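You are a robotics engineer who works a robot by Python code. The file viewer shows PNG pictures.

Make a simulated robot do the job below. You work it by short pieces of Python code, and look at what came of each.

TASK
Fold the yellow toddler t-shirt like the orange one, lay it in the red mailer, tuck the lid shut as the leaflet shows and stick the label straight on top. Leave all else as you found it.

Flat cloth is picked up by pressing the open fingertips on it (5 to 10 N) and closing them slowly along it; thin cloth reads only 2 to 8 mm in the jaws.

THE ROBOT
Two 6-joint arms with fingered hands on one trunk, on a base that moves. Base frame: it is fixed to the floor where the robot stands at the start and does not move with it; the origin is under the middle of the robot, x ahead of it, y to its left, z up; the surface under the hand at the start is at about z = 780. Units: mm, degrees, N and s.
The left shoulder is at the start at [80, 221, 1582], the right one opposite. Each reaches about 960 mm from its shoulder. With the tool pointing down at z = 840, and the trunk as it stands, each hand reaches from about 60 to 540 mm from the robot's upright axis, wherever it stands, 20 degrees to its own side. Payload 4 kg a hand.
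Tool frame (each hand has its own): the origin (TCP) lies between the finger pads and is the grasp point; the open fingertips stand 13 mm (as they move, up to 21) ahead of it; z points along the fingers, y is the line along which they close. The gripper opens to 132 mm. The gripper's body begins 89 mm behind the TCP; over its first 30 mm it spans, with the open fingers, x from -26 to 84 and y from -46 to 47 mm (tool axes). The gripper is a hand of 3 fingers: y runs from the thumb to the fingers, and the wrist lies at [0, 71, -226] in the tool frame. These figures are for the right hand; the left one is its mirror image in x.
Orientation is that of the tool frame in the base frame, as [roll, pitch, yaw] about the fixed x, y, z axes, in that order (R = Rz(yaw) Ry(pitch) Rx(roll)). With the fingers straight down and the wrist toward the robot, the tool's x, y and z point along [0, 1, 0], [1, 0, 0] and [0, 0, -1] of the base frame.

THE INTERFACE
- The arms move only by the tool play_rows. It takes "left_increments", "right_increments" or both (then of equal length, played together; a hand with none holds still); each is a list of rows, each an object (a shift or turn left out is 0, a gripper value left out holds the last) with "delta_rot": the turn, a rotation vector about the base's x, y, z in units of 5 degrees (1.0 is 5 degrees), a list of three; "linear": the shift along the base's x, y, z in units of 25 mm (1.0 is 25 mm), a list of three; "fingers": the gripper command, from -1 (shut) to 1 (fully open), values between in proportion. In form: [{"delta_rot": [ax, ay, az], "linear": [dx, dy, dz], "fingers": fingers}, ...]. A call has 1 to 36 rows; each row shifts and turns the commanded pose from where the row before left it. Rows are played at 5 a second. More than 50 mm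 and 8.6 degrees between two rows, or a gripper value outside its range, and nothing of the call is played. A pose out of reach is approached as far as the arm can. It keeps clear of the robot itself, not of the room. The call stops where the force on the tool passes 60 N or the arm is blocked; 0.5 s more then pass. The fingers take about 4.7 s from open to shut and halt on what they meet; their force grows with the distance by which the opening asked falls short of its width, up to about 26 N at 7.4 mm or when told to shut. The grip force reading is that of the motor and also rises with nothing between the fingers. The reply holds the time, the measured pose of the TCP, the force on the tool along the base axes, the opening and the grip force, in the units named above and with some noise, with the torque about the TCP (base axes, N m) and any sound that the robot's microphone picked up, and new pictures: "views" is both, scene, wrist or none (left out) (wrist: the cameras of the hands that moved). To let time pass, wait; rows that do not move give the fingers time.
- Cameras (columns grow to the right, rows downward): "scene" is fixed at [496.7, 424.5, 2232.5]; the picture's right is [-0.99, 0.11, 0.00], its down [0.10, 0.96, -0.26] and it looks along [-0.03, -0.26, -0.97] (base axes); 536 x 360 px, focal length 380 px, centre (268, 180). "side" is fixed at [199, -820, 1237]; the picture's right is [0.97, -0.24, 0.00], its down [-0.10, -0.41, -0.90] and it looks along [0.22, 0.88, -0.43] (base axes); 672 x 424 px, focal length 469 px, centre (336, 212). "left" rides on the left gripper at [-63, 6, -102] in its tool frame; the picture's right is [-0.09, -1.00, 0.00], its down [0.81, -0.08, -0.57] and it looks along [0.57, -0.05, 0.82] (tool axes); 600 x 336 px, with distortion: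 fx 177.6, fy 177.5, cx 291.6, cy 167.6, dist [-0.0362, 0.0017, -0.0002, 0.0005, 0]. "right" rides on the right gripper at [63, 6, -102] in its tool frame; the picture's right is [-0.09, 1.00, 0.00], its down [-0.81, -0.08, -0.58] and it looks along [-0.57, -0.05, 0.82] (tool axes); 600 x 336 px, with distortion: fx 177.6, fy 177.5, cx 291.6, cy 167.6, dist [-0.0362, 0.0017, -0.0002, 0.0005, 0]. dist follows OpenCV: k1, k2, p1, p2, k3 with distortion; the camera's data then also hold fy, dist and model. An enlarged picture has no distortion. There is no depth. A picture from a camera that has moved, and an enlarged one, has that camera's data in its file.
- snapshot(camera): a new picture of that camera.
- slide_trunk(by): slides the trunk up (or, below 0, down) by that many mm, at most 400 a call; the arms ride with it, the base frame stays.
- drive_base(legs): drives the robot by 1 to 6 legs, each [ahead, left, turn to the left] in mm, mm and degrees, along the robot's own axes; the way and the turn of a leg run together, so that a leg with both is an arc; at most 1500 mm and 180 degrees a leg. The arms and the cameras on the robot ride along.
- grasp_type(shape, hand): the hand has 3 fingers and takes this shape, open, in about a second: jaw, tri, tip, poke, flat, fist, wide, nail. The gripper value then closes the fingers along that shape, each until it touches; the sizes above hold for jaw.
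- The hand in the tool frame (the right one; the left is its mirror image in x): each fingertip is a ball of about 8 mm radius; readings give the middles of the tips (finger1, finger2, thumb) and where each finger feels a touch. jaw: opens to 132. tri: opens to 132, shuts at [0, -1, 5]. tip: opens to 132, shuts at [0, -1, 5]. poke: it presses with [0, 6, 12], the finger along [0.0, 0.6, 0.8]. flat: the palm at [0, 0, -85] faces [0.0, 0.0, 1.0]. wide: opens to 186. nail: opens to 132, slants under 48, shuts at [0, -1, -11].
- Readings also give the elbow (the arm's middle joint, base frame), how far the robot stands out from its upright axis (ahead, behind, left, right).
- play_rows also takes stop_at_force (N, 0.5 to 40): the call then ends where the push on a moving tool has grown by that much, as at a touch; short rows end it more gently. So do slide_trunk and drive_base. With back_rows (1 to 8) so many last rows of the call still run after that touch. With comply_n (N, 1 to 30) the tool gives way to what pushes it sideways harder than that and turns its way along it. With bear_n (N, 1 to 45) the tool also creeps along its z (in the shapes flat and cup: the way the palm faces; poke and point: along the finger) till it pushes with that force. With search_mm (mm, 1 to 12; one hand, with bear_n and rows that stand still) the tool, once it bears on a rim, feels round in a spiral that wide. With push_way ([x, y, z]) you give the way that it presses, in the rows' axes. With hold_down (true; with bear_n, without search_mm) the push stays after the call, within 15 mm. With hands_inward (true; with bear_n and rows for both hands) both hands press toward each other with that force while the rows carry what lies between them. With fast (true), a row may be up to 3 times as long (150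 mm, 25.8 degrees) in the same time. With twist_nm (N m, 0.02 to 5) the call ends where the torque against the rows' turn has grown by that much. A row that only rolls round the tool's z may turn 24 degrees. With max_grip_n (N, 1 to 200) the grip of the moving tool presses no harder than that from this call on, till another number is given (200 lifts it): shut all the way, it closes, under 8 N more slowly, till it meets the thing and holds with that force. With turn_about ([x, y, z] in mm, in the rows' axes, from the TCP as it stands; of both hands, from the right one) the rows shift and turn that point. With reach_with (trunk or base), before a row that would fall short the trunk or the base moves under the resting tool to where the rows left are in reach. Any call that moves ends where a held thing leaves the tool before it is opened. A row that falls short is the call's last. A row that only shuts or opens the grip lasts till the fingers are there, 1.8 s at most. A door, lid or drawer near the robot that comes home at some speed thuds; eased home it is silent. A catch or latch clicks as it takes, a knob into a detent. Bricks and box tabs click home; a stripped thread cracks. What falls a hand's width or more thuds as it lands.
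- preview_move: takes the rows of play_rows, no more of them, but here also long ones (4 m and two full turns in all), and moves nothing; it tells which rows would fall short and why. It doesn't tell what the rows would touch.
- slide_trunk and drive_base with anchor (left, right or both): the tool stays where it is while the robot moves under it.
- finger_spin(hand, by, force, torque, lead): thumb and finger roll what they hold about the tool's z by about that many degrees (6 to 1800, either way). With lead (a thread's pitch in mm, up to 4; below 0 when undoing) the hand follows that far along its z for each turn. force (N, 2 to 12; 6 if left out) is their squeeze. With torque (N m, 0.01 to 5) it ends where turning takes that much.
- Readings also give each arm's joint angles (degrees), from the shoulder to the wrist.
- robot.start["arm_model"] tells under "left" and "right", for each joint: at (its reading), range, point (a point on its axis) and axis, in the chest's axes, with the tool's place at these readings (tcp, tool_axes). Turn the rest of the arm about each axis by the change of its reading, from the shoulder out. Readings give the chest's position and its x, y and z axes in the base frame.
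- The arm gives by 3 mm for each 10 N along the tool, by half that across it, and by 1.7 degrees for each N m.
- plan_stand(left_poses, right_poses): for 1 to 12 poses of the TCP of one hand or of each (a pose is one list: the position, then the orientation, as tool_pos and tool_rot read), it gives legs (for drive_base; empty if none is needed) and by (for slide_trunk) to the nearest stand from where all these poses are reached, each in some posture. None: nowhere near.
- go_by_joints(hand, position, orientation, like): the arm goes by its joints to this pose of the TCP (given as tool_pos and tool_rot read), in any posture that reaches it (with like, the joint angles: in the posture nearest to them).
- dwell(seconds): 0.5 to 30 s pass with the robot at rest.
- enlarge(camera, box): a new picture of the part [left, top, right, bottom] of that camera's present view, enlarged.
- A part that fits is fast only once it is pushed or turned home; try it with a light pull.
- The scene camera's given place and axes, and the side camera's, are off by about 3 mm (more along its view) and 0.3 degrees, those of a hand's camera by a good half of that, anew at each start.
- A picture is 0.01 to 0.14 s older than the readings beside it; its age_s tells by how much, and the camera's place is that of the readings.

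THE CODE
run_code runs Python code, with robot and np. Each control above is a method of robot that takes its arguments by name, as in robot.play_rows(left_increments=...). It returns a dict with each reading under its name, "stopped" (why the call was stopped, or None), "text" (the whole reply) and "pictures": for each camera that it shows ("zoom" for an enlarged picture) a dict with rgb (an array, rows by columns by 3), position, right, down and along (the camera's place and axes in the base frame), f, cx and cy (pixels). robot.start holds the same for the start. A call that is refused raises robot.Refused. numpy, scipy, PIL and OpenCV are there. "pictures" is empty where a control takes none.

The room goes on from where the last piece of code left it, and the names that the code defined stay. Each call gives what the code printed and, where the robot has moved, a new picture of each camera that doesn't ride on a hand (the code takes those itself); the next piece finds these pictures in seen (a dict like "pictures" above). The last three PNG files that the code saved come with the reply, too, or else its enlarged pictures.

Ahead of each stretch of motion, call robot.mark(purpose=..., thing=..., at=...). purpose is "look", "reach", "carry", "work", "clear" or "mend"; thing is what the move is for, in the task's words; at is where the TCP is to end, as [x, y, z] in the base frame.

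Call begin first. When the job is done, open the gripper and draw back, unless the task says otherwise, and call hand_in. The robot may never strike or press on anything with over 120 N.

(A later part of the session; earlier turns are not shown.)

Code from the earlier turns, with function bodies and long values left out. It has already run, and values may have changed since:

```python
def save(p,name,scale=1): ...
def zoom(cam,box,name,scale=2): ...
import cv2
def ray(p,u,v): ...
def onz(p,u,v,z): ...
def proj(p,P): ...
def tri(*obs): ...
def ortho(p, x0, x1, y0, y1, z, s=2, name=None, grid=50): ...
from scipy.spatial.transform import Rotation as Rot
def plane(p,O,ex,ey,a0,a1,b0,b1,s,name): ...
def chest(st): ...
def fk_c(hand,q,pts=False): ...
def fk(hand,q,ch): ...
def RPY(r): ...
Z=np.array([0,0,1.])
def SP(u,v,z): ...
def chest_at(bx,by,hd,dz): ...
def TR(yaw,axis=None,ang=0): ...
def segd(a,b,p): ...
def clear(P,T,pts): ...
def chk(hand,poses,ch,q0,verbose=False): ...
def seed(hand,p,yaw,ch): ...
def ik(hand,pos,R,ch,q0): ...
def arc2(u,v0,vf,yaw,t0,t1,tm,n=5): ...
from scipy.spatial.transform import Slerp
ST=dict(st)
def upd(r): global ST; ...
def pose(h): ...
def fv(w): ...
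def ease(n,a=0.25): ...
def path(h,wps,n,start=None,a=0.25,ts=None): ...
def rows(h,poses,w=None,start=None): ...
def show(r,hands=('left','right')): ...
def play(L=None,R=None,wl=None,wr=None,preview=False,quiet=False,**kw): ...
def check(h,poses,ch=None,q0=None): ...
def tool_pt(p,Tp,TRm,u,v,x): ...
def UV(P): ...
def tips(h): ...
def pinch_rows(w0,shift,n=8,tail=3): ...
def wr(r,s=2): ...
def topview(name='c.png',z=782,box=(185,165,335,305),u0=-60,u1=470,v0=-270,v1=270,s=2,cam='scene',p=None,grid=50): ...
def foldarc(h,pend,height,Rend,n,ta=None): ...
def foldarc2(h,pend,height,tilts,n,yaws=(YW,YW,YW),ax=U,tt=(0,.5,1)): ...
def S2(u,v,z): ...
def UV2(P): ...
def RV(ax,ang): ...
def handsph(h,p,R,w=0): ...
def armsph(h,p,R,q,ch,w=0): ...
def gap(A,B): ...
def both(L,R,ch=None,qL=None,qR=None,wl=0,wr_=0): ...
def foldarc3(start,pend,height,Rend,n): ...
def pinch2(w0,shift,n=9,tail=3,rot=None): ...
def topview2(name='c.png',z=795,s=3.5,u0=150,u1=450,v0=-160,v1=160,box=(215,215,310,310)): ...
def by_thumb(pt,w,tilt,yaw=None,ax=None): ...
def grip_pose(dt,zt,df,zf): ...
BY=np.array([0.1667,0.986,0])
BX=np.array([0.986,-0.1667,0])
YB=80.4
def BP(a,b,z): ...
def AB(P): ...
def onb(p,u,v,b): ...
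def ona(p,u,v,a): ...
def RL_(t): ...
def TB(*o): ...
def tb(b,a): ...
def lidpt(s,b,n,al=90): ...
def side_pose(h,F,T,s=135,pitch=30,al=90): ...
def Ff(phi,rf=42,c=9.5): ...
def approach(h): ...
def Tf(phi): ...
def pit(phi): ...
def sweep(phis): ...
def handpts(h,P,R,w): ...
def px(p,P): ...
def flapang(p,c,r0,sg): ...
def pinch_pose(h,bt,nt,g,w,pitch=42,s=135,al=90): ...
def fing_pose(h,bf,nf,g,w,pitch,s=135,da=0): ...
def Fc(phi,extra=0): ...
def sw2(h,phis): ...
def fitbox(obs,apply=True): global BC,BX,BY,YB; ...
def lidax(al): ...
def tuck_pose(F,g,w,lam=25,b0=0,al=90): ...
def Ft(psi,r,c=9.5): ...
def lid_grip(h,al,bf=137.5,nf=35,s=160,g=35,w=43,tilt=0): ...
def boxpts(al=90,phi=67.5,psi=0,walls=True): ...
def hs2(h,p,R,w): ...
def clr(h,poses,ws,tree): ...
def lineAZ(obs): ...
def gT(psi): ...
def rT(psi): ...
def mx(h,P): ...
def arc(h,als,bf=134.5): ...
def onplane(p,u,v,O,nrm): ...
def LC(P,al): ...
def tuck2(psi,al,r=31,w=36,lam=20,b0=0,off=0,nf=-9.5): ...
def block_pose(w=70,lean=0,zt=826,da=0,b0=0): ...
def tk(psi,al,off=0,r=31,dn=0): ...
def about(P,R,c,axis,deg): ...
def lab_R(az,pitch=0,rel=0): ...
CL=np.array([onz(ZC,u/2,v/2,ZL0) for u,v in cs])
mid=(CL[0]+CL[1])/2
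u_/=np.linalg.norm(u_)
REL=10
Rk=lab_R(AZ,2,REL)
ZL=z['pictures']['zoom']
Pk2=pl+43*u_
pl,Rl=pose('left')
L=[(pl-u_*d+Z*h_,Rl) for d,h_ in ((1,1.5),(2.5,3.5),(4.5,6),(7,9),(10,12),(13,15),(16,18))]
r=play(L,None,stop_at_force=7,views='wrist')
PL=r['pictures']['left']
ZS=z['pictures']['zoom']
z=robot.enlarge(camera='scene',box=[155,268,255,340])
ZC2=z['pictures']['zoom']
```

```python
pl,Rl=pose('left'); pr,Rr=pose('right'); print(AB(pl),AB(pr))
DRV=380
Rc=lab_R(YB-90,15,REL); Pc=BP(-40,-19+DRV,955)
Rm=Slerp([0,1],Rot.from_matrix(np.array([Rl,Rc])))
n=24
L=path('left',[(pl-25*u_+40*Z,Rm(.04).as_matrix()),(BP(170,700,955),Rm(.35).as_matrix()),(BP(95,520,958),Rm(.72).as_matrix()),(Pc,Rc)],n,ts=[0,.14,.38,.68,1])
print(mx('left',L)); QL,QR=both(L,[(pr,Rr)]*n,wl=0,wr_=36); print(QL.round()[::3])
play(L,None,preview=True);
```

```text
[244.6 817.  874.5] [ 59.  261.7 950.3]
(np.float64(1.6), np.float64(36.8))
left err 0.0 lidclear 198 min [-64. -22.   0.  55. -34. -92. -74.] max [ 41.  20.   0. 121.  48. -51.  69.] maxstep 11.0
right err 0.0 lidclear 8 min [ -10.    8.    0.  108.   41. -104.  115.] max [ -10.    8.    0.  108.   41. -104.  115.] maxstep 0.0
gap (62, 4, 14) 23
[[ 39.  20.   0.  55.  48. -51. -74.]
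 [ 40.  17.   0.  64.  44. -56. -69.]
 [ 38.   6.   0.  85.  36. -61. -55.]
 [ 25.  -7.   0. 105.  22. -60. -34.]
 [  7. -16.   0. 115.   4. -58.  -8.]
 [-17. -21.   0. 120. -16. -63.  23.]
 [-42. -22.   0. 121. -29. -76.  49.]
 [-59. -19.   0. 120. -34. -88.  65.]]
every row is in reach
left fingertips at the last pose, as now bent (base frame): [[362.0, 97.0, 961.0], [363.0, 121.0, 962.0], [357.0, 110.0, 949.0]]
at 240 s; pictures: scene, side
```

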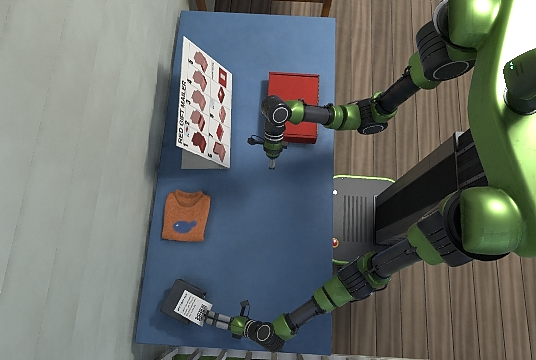

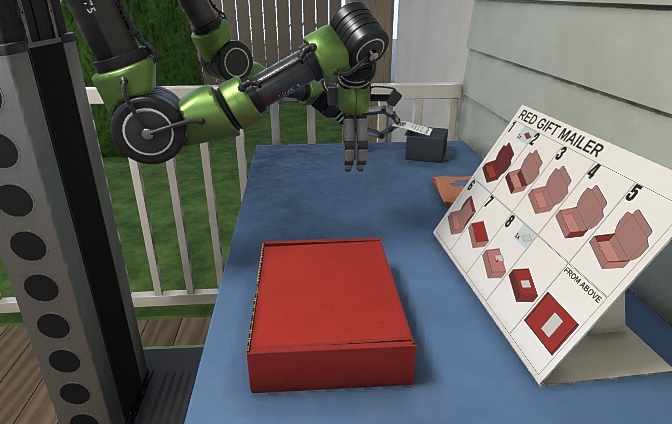

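```python
robot.mark(purpose='carry',thing='label',at=[float(x) for x in BP(-40,0,955)])
r=play(L,None,views='wrist'); print(r['text'][-300:])
z=robot.enlarge(camera='scene',box=[225,140,335,225]); save(z['pictures']['zoom'],'a.png',2)
z=robot.enlarge(camera='side',box=[230,90,410,210]); save(z['pictures']['zoom'],'b.png',2)
ok=(r['stopped'] is None and ST['left_grasp_force']>5)
if ok:
    r=upd(robot.drive_base(legs=[[0,-365,0]])); show(r); print(ST['robot x, y, heading'],AB(pose('left')[0]),AB(pose('right')[0]))
z=robot.enlarge(camera='side',box=[200,170,440,400]); Zs=z['pictures']['zoom']; save(Zs,'c.png',2)
```

```text
t 244.8 stopped: None
left [356.2, 109.3, 956.0] [104.6, -2.6, 89.3] F [1.1, -2.8, 4.9] w 3.2 g 12.2
right [435.9, -6.9, 950.2] [-179.8, -0.3, -10.4] F [0.2, 0.4, -0.1] w 36.6 g 0.1
  > left_touch: [[-11.5, 1.4, 3.1], [12.1, 1.3, 3.2], [0.3, 1.3, 3.2]]
  > left joints allow a turn about the tool's z of: [40.0, -80.0]
 turn about the tool's z of: [40.0, -80.0]
trunk travel left (down, up): [-675.0, 165.0]
robot x, y, heading: [-33.8, 156.0, -10.1]
stands out: [580.0, 290.0, 370.0, 300.0]
chest position: [-29.8, 156.1, 1422.2]
chest axes: [[0.984, -0.1781, -0.0014], [0.1781, 0.984, 0.0001], [0.0014, -0.0003, 1.0]]
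t 247.6 stopped: None
left [293.0, -245.6, 956.1] [104.6, -2.7, 89.8] F [1.1, -3.3, 4.6] w 3.1 g 12.5
right [373.3, -361.7, 950.3] [-179.8, -0.3, -10.0] F [-0.2, 0.1, 0.1] w 36.6 g 0.0
  > left_touch: [[-12.9, 0.4, 3.1], [11.5, 1.4, 4.1], [-0.2, 0.3, 3.2]]
[-94.5, -198.0, -10.1] [-38.4   0.2 956.1] [ 61.5 -99.5 950.3]
at 248 s; pictures: scene, side, a.png, b.png, c.png
```

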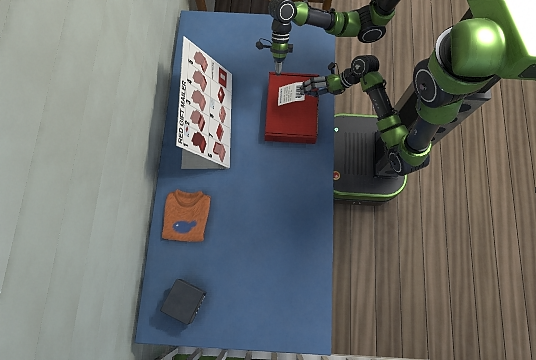

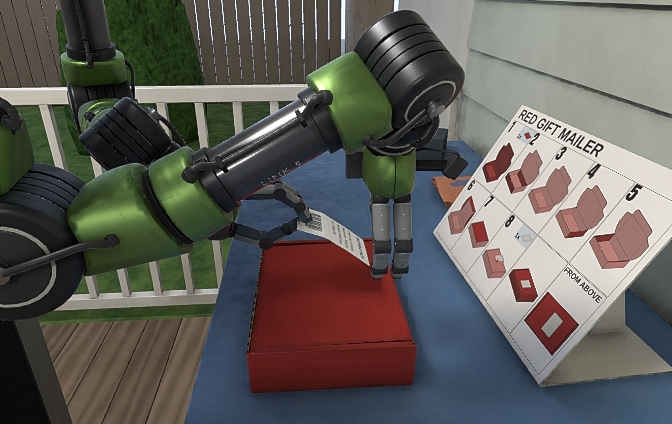

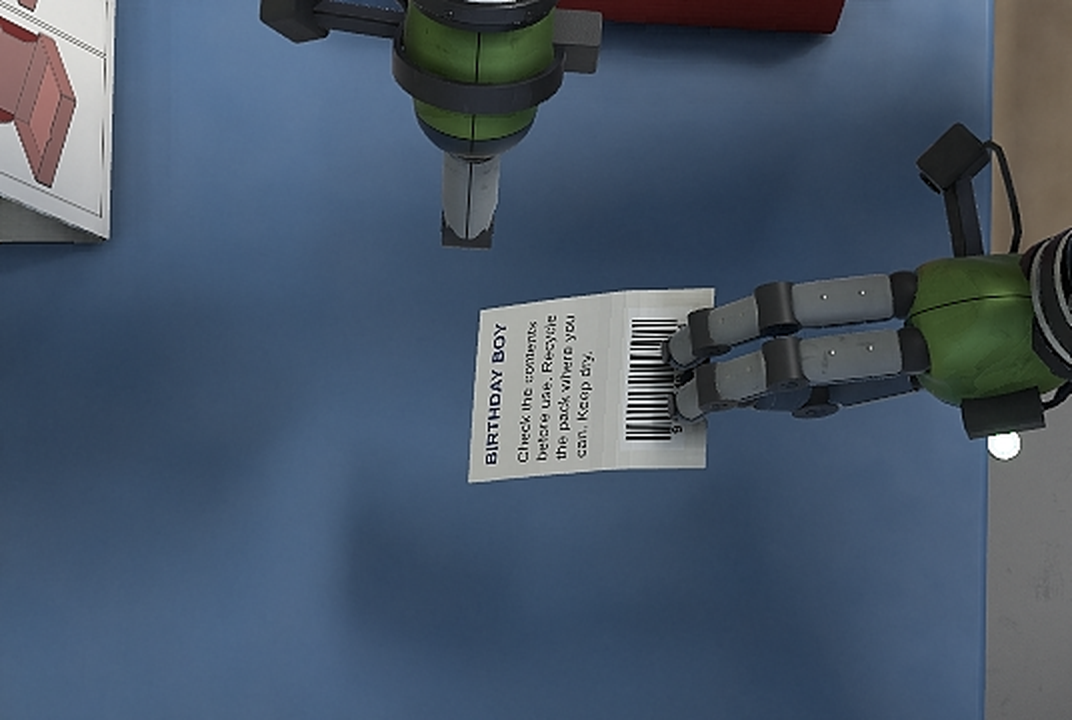

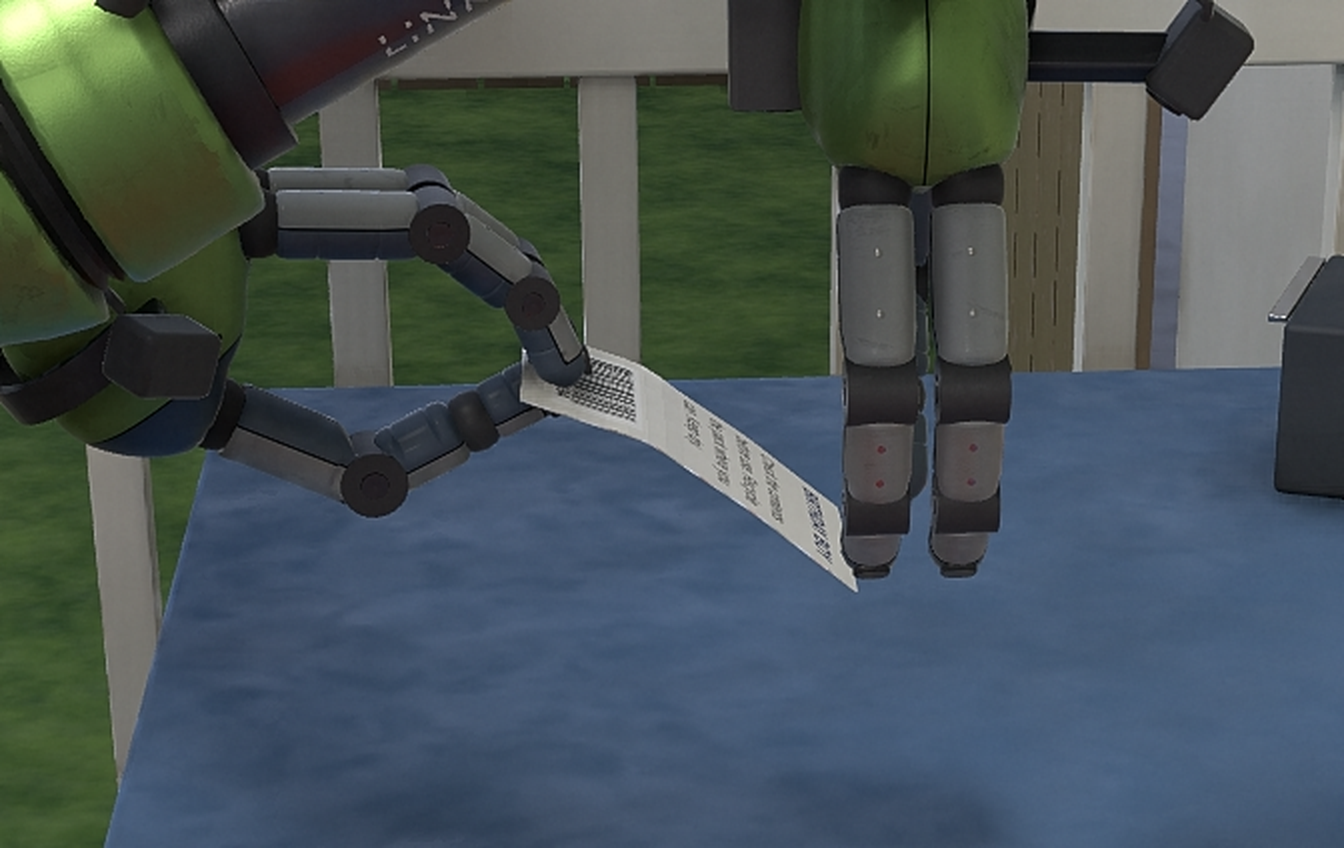

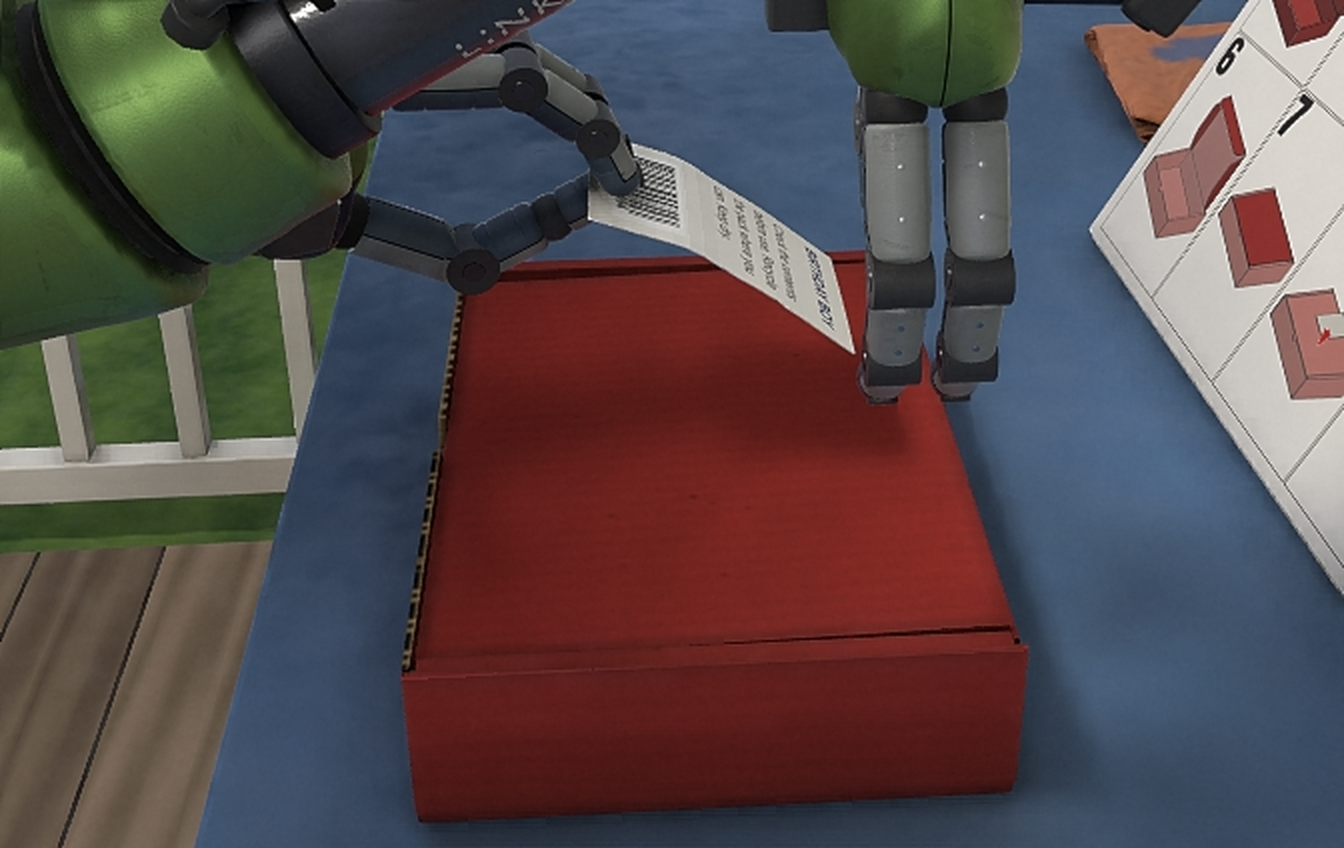

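```python
z=robot.enlarge(camera='scene',box=[255,65,330,150]); Z3=z['pictures']['zoom']; save(Z3,'a.png',2)
z=robot.enlarge(camera='side',box=[285,195,385,275]); Z4=z['pictures']['zoom']; save(Z4,'b.png',2)
z=robot.enlarge(camera='side',box=[515,280,590,365]); Z5=z['pictures']['zoom']; save(Z5,'c.png',2)
```

```text
at 248 s; pictures: a.png, b.png, c.png
```

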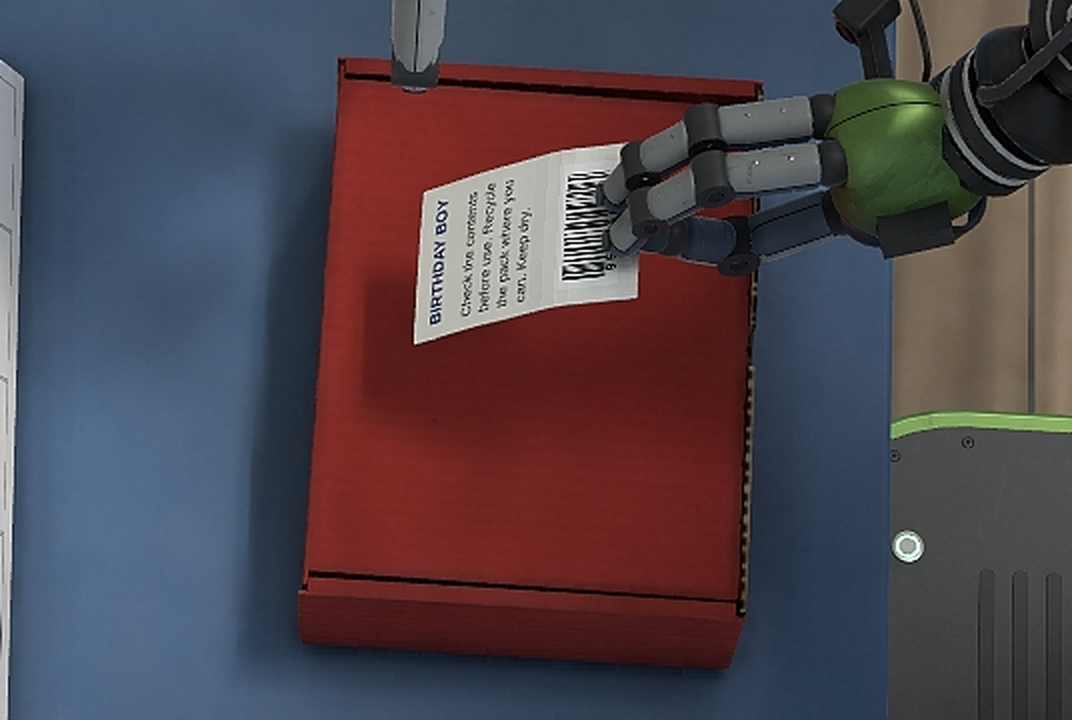

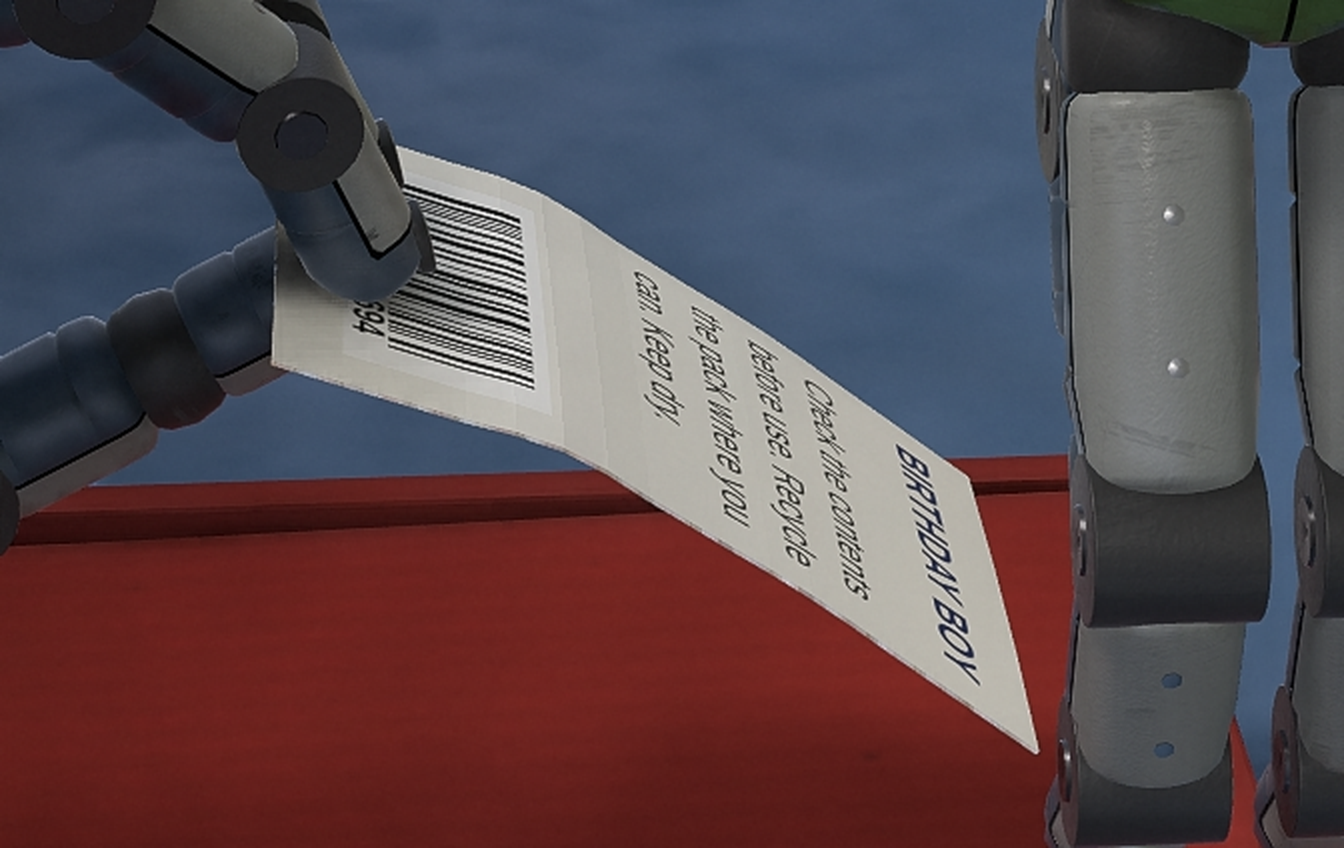

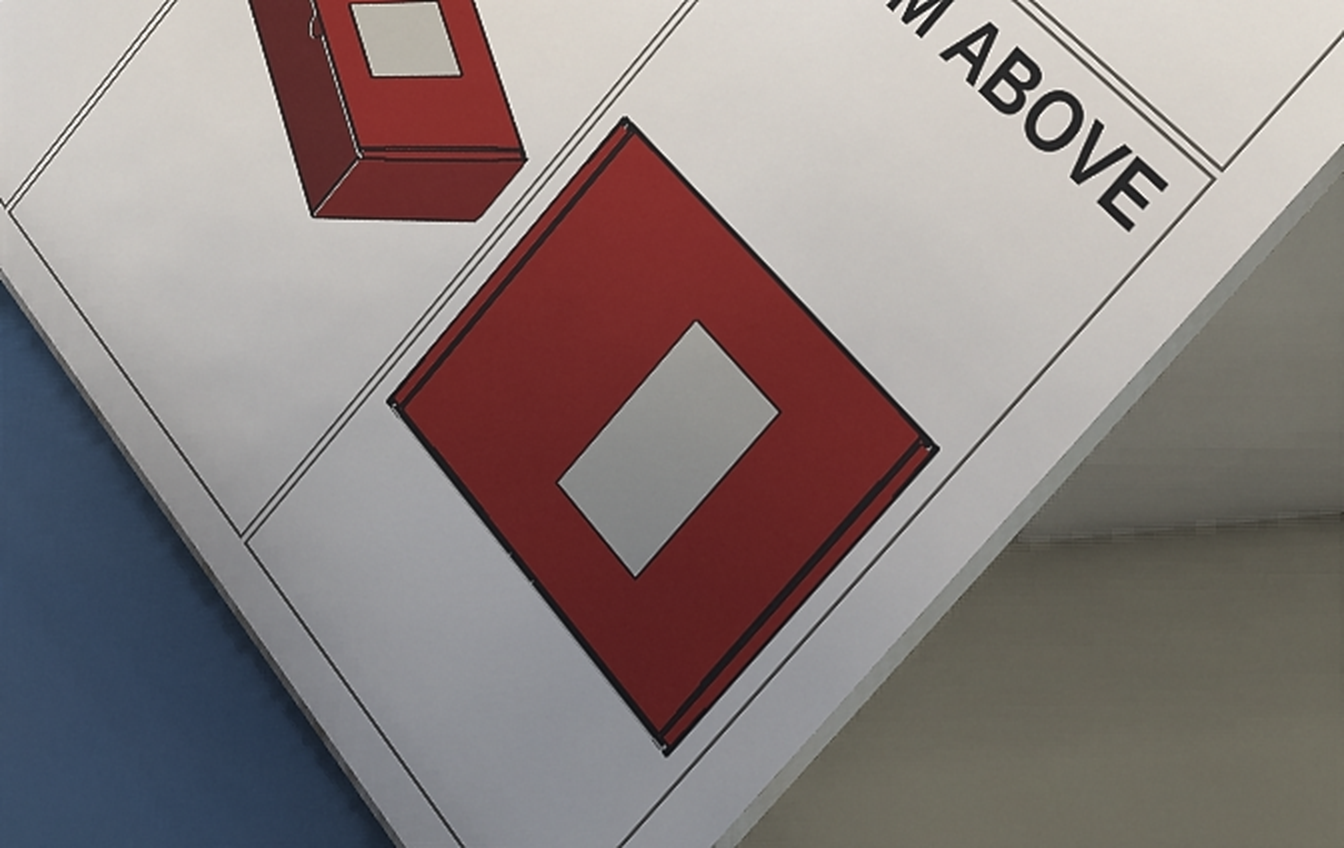

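```python
Hm=cv2.getPerspectiveTransform(np.float32([(626,116),(939,449),(666,756),(386,402)]),np.float32([(103,139),(103,-139),(-103,-139),(-103,139)]))
lp=cv2.perspectiveTransform(np.float32([[(696,320),(780,412),(636,579),(556,483)]]),Hm)[0]; print(lp.round(1),lp.mean(0))
print('box tri',TB((Z3,338,58,2),(Zs,1029,648,2)),TB((Z3,763,81,2),(Zs,402,678,2)))
fitbox([(onz(Z3,u/2,v/2,843),m) for (u,v),m in (((338,58),(102.5,-139)),((763,81),(-102.5,-139)),((744,620),(-102.5,139)),((299,591),(102.5,139)))])
FR_=TB((Z3,424,192,2),(Z4,1038,753,2)); FL_=TB((Z3,414,344,2),(Z4,971,477,2)); print(FR_,FL_)
print('h1',TB((Z3,560,151,2),(Z4,568,450,2)),TB((Z3,553,305,2),(Z4,543,192,2)))
print('near',AB(onb(Z4,272/2,365/2,-38)), AB(onz(Z3,638/2,298/2,959)))
print(AB(pose('left')[0]),[AB(t).round(1) for t in tips('left')])
```

```text
[[ 56.6  18.3]
 [ 57.  -56.9]
 [-56.8 -57.7]
 [-57.3  18.3]] [ -0.1 -19.5]
box tri (array([  99.2, -138. ,  842.2]), [0.1, 0.1]) (array([-107.2, -140.6,  842.9]), [0.6, 0.6])
centre [ 325.8 -251.9] yaw -9.86 shift [-5.  -0.1] res [[-0.5, -0.5], [0.5, 0.4], [0.2, -0.4], [-0.3, 0.5]]
(array([ 56.4, -39.4, 897.2]), [0.5, 0.5]) (array([ 56.8,  36.6, 896. ]), [0.2, 0.2])
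h1 (array([ -3.3, -38.4, 943.1]), [0.8, 0.8]) (array([ -3.4,  37. , 942.8]), [0.4, 0.4])
near [-40.3 -38.  956.1] [-39.   39.4 959. ]
[-33.4   0.6 956.1] [array([-25.9, -10.9, 961.4]), array([-29.8,  13.3, 962.6]), array([-33.8,   0.5, 949. ])]
at 248 s; pictures: none, as the robot has not moved
```

```python
pl,Rl=pose('left'); pr,Rr=pose('right')
Ry=Rot.from_rotvec(np.radians(0.3)*Z).as_matrix()@Rl
def pitchR(d): return Rot.from_rotvec(np.radians(d)*BY).as_matrix()@Ry
print((pitchR(15)[:,2]).round(2))
bT=0.6-18.4
P1=BP(-32.8,bT,904.5)
A=path('left',[(BP(-33,bT+3,930),Ry),(P1,Ry)],8,ts=[0,.5,1])
far=np.array([57.2,844.7]); v0=np.array([-32.8,904.5])-far; v1=np.array([-42.4,877.7])-far
r0,r1=np.linalg.norm(v0),np.linalg.norm(v1); t0,t1=np.arctan2(v0[1],-v0[0]),np.arctan2(v1[1],-v1[0]); print(r0,r1)
B=[]
for t in ease(7):
    rr_=r0+(r1-r0)*t**1.5; th_=t0+(t1-t0)*t
    B.append((BP(far[0]-rr_*np.cos(th_),bT,far[1]+rr_*np.sin(th_)),pitchR(15*t)))
L=A+B
Rpress=np.stack([np.cross(-BY,-Z),-BY,-Z],1)
R_=[(pr,Rr)]*5+path('right',[(BP(48,-45,925),Rpress),(BP(39,-19.5,884),Rpress)],10,ts=[0,.55,1])
T3=boxpts(-0.7,90,90)
clr('left',L,0,T3); QL,QR=both(L,R_,wl=0,wr_=30); print(mx('left',L),mx('right',R_))
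play(L,R_,None,28,preview=True);
```

```text
[ 0.9  0.  -0.5]
108.05572636376101 104.92454431638004
left 69th1 62th1 55th1 47th1 39th1 31th1 25th1 21th1 21th1 19th1 16th1 13th1 11th1 9th1 8th1
left err 0.0 lidclear 147 min [-66. -18.   0. 108. -35. -93.  67.] max [-60. -13.   0. 118. -21. -86.  75.] maxstep 2.0
right err 0.0 lidclear -26 min [ -22.    6.    0.  100.   37. -104.  115.] max [-10.   9.   0. 108.  41. -89. 118.] maxstep 2.0
gap (13, 4, 16) 14
(np.float64(2.6), np.float64(9.2)) (np.float64(0.1), np.float64(14.8))
every row is in reach
left fingertips at the last pose, as now bent (base frame): [[288.0, -273.0, 881.0], [288.0, -249.0, 883.0], [280.0, -260.0, 871.0]]
right fingertips at the last pose, as now bent (base frame): [[368.0, -305.0, 878.0], [345.0, -300.0, 879.0], [366.0, -250.0, 880.0]]
at 248 s; pictures: scene, side
```

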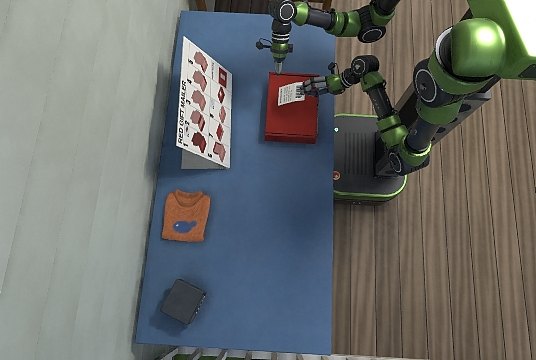

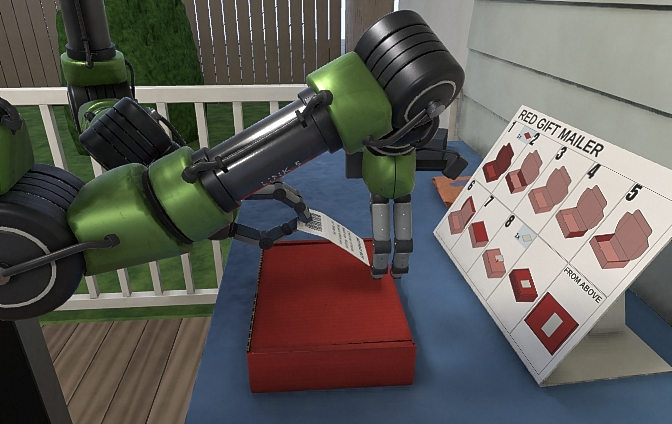

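```python
def press_pose(a,b,zc,tilt=18,w=28):
    t=np.radians(tilt); y=-BY*np.cos(t)-Z*np.sin(t); z=BY*np.sin(t)-Z*np.cos(t); R=np.stack([np.cross(y,z),y,z],1)
    return BP(a,b,zc)-R@np.array([0,w/2+8,5]),R
for tilt in (12,18,25):
    Pq=press_pose(38,-19.5,852,tilt); print(tilt,handpts('right',*Pq,28)['th']); both([L[-1]],[Pq],qL=QL[-1],qR=QR[-1],wl=0,wr_=28)
Pq=press_pose(38,-19.5,880,18); Rm=Slerp([0,1],Rot.from_matrix(np.array([Rr,Pq[1]])))
R_=[(pr,Rr)]*4+path('right',[(BP(50,-45,935),Rm(.75).as_matrix()),Pq],11,ts=[0,.55,1])
both(L,R_,wl=0,wr_=30); print([handpts('right',*p,30)['th'].tolist() for p in R_[4::2]])
play(L,R_,None,28,preview=True);
```

```text
12 [ 38.  24. 862.]
left err 0.0 lidclear 147 min [-60. -13.   0. 110. -21. -93.  67.] max [-60. -13.   0. 110. -21. -93.  67.] maxstep 0
right err 0.0 lidclear 0 min [-19.   4.   0.  96.  49. -81. 109.] max [-19.   4.   0.  96.  49. -81. 109.] maxstep 0
gap (24, 4, 16) 0
18 [ 38.  23. 867.]
left err 0.0 lidclear 147 min [-60. -13.   0. 110. -21. -93.  67.] max [-60. -13.   0. 110. -21. -93.  67.] maxstep 0
right err 0.0 lidclear 0 min [-16.   2.   0.  95.  56. -81. 105.] max [-16.   2.   0.  95.  56. -81. 105.] maxstep 0
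gap (34, 4, 16) 0
25 [ 38.  21. 872.]
left err 0.0 lidclear 147 min [-60. -13.   0. 110. -21. -93.  67.] max [-60. -13.   0. 110. -21. -93.  67.] maxstep 0
right err 0.0 lidclear 0 min [-12.   2.   0.  93.  64. -81. 100.] max [-12.   2.   0.  93.  64. -81. 100.] maxstep 0
gap (44, 4, 16) 0
left err 0.0 lidclear 147 min [-66. -18.   0. 108. -35. -93.  67.] max [-60. -13.   0. 118. -21. -86.  75.] maxstep 2.0
right err 0.0 lidclear -26 min [ -16.    3.    0.   99.   41. -104.  109.] max [-10.   9.   0. 108.  55. -84. 115.] maxstep 3.0
gap (34, 4, 16) 14
[[65.0, -72.0, 947.0], [59.0, -53.0, 946.0], [53.0, -31.0, 940.0], [47.0, -9.0, 930.0], [41.0, 13.0, 909.0], [38.0, 24.0, 895.0]]
every row is in reach
left fingertips at the last pose, as now bent (base frame): [[288.0, -273.0, 881.0], [288.0, -249.0, 883.0], [280.0, -260.0, 871.0]]
right fingertips at the last pose, as now bent (base frame): [[371.0, -282.0, 878.0], [347.0, -278.0, 878.0], [368.0, -231.0, 896.0]]
at 248 s; pictures: scene, side
```

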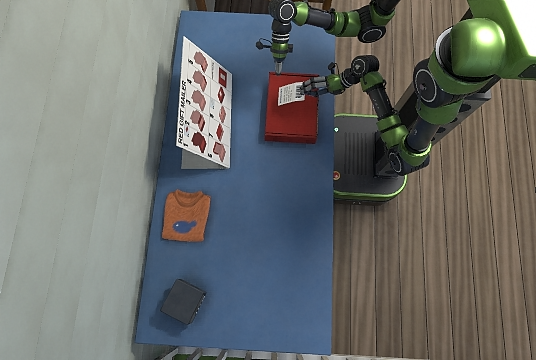

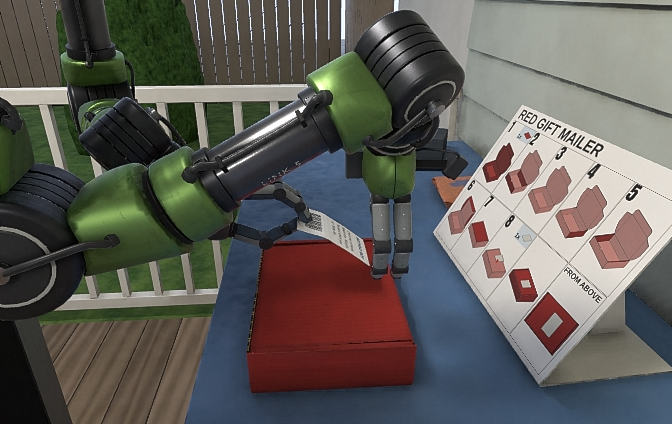

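```python
robot.mark(purpose='carry',thing='label',at=[float(x) for x in L[-1][0]])
r=play(L,R_,None,28,views='wrist'); PL=r['pictures']['left']; PR=r['pictures']['right']; save(PR,'a.png',2)
z=robot.enlarge(camera='scene',box=[255,65,330,150]); Z3=z['pictures']['zoom']; save(Z3,'b.png',2)
z=robot.enlarge(camera='side',box=[260,235,420,345]); Z4=z['pictures']['zoom']; save(Z4,'c.png',2)
```

```text
t 251.9 stopped: None
left [280.7, -260.5, 877.7] [119.4, -5.1, 89.0] F [1.4, -2.9, 4.2] w 3.1 g 12.2
right [363.4, -258.1, 891.5] [-162.0, 0.0, -10.0] F [0.5, -0.2, 0.2] w 28.4 g 0.0
  > left_touch: [[-12.5, 1.2, 3.1], [11.8, 1.0, 2.5], [-0.2, 1.4, 3.2]]
  > left joints allow a turn about the tool's z of: [40.0, -90.0]
  > right joints allow a turn about the tool's z of: [50.0, -50.0]
at 252 s; pictures: scene, side, a.png, b.png, c.png
```

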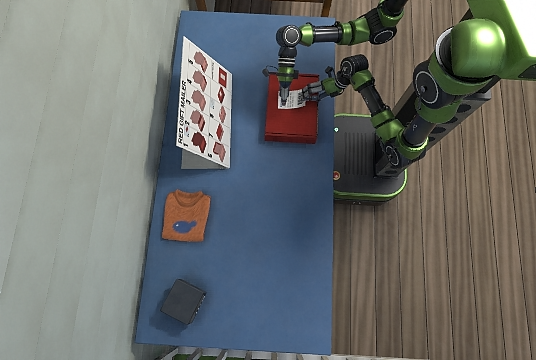

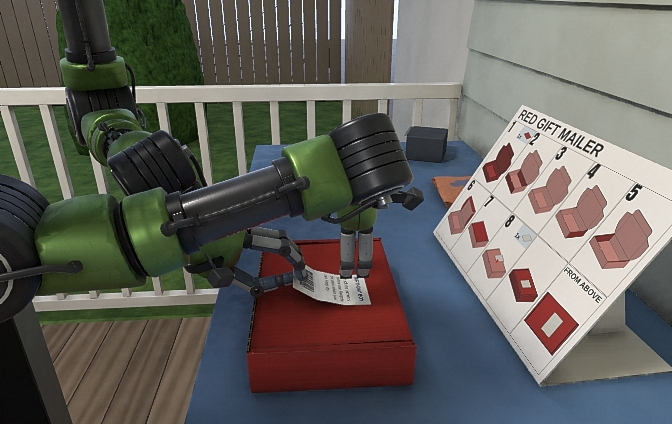

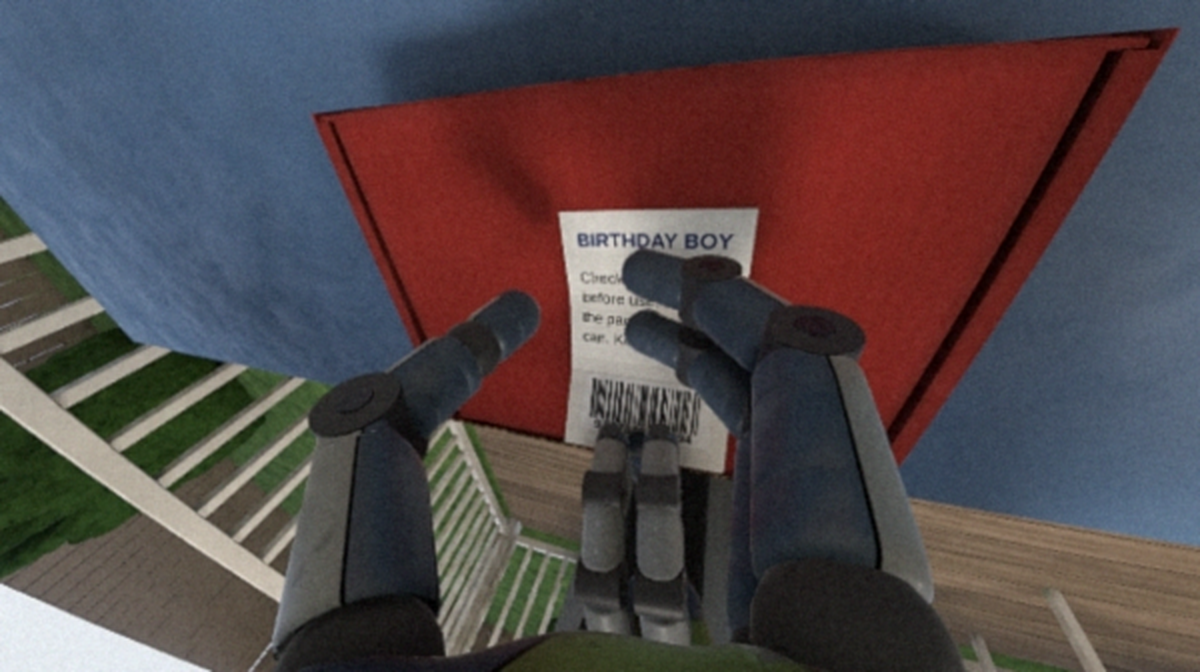

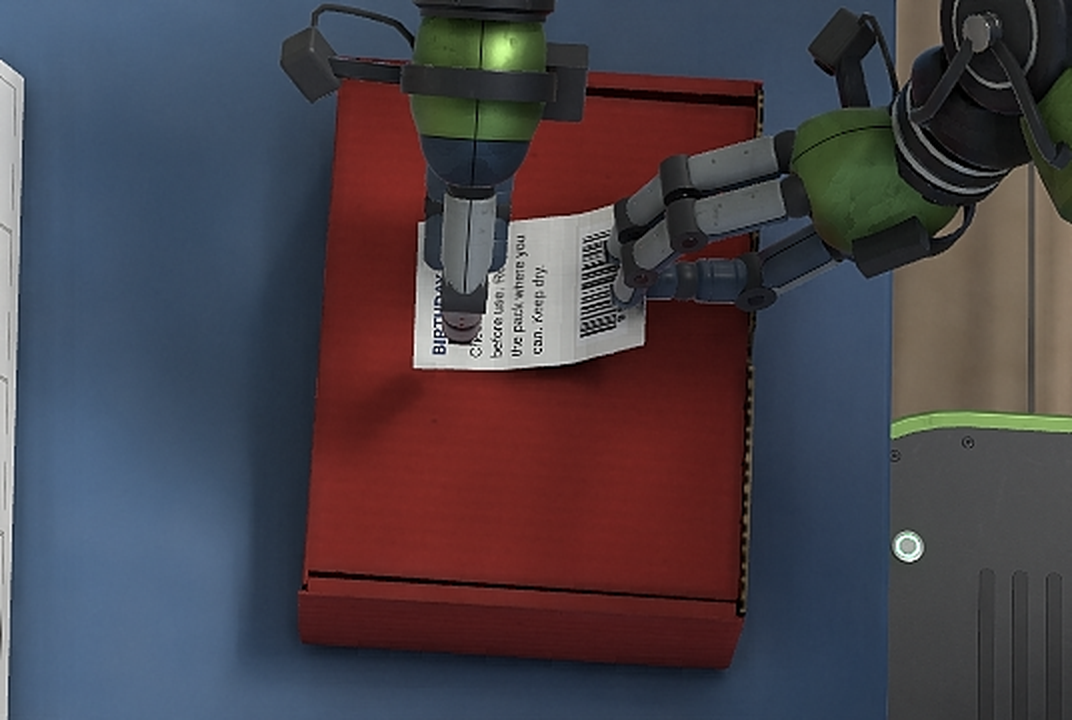

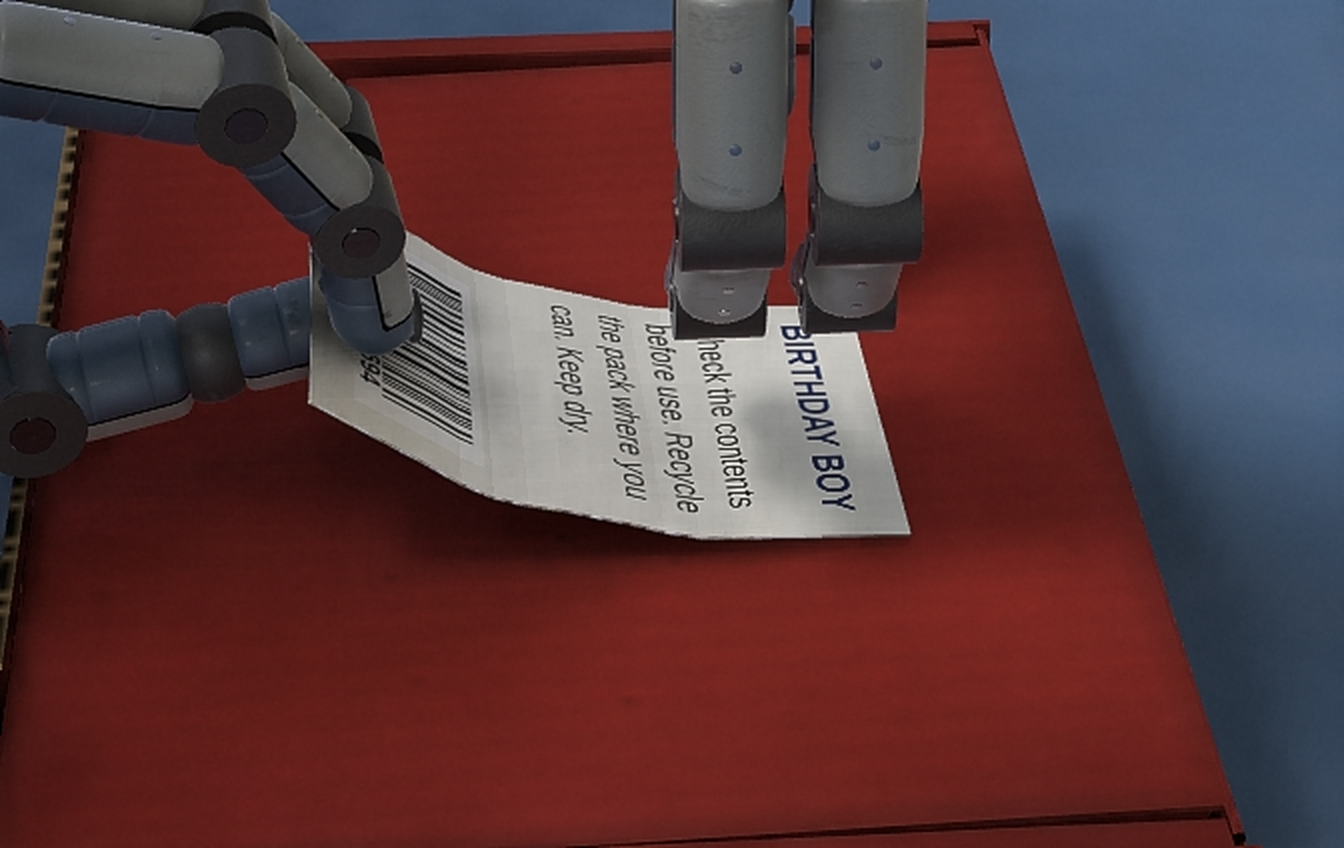

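```python
print('scene',AB(onz(Z3,419/2,222/2,844.5)).round(1),AB(onz(Z3,413/2,368/2,844.5)).round(1),'tri',TB((Z3,419,222,2),(Z4,911,534,2)))
a1,a2=AB(onz(PR,758/2,208/2,844.5)),AB(onz(PR,559/2,211/2,844.5)); b1,b2=AB(onz(PR,1180/2,28/2,843)),AB(onz(PR,313/2,114/2,843))
print('wrist label',a1.round(1),a2.round(1),np.degrees(np.arctan2(-(a2-a1)[0],(a2-a1)[1])).round(2),'box',b1.round(1),b2.round(1),np.degrees(np.arctan2(-(b2-b1)[0],(b2-b1)[1])).round(2))
print('hinge2 R',AB(onb(Z4,700/2,538/2,-57.5)).round(1),'hinge1 R',AB(onb(Z4,488/2,496/2,-57.5)).round(1),'near R',AB(onb(Z4,308/2,403/2,-57.5)).round(1),'far R',AB(onb(Z4,911/2,534/2,-57.5)).round(1))
```

```text
scene [ 58.6 -52.5 844.5] [ 56.9  23.6 844.5] tri (array([ 58.2, -53. , 843.5]), [0.4, 0.4])
wrist label [ 59.6 -53.5 844.5] [ 58.5  24.5 844.5] 0.81 box [ 104.7 -143.5  843. ] [105.7 144.8 843. ] -0.19
hinge2 R [ 19.3 -57.5 847.9] hinge1 R [-18.1 -57.5 858.8] near R [-48.8 -57.5 879.8] far R [ 57.1 -57.5 846.8]
at 252 s; pictures: none, as the robot has not moved
```

```python
print('near L',AB(onz(Z3,645/2,346/2,878)).round(1))
pl,Rl=pose('left'); pr,Rr=pose('right')
L=[(pl-BY*2.3*t-BX*0.5*t,Rot.from_rotvec(np.radians(-1.2*t)*Z).as_matrix()@Rl) for t in (.4,.8,1,1)]
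R_=[(pr-Z*d,Rr) for d in (3,9,16,21)]
robot.mark(purpose='work',thing='label',at=[float(x) for x in pr-28*Z])
r=play(L,R_,views='wrist'); PR=r['pictures']['right']; save(PR,'a.png',2)
z=robot.enlarge(camera='scene',box=[255,65,330,150]); Z3=z['pictures']['zoom']; save(Z3,'b.png',2)
z=robot.enlarge(camera='side',box=[260,235,420,345]); Z4=z['pictures']['zoom']; save(Z4,'c.png',2)
print([AB(t).round(1) for t in tips('right')])
```

```text
near L [-49.1  21.7 878. ]
t 253.1 stopped: None
left [280.4, -262.7, 877.7] [119.5, -5.1, 87.8] F [1.6, -2.4, 4.2] w 3.1 g 11.8
right [363.3, -257.6, 870.5] [-162.0, 0.0, -10.0] F [0.3, 0.0, 0.7] w 28.4 g 0.0
  > left_touch: [[-12.3, 1.3, 3.3], [12.1, 0.9, 3.4], [0.7, 0.2, 2.7]]
  > left joints allow a turn about the tool's z of: [40.0, -90.0]
  > right joints allow a turn about the tool's z of: [50.0, -50.0]
[array([ 48.9, -18.5, 859.3]), array([ 25.3, -18.2, 859.3]), array([ 37.9,  23.5, 874.2])]
at 253 s; pictures: scene, side, a.png, b.png, c.png
```

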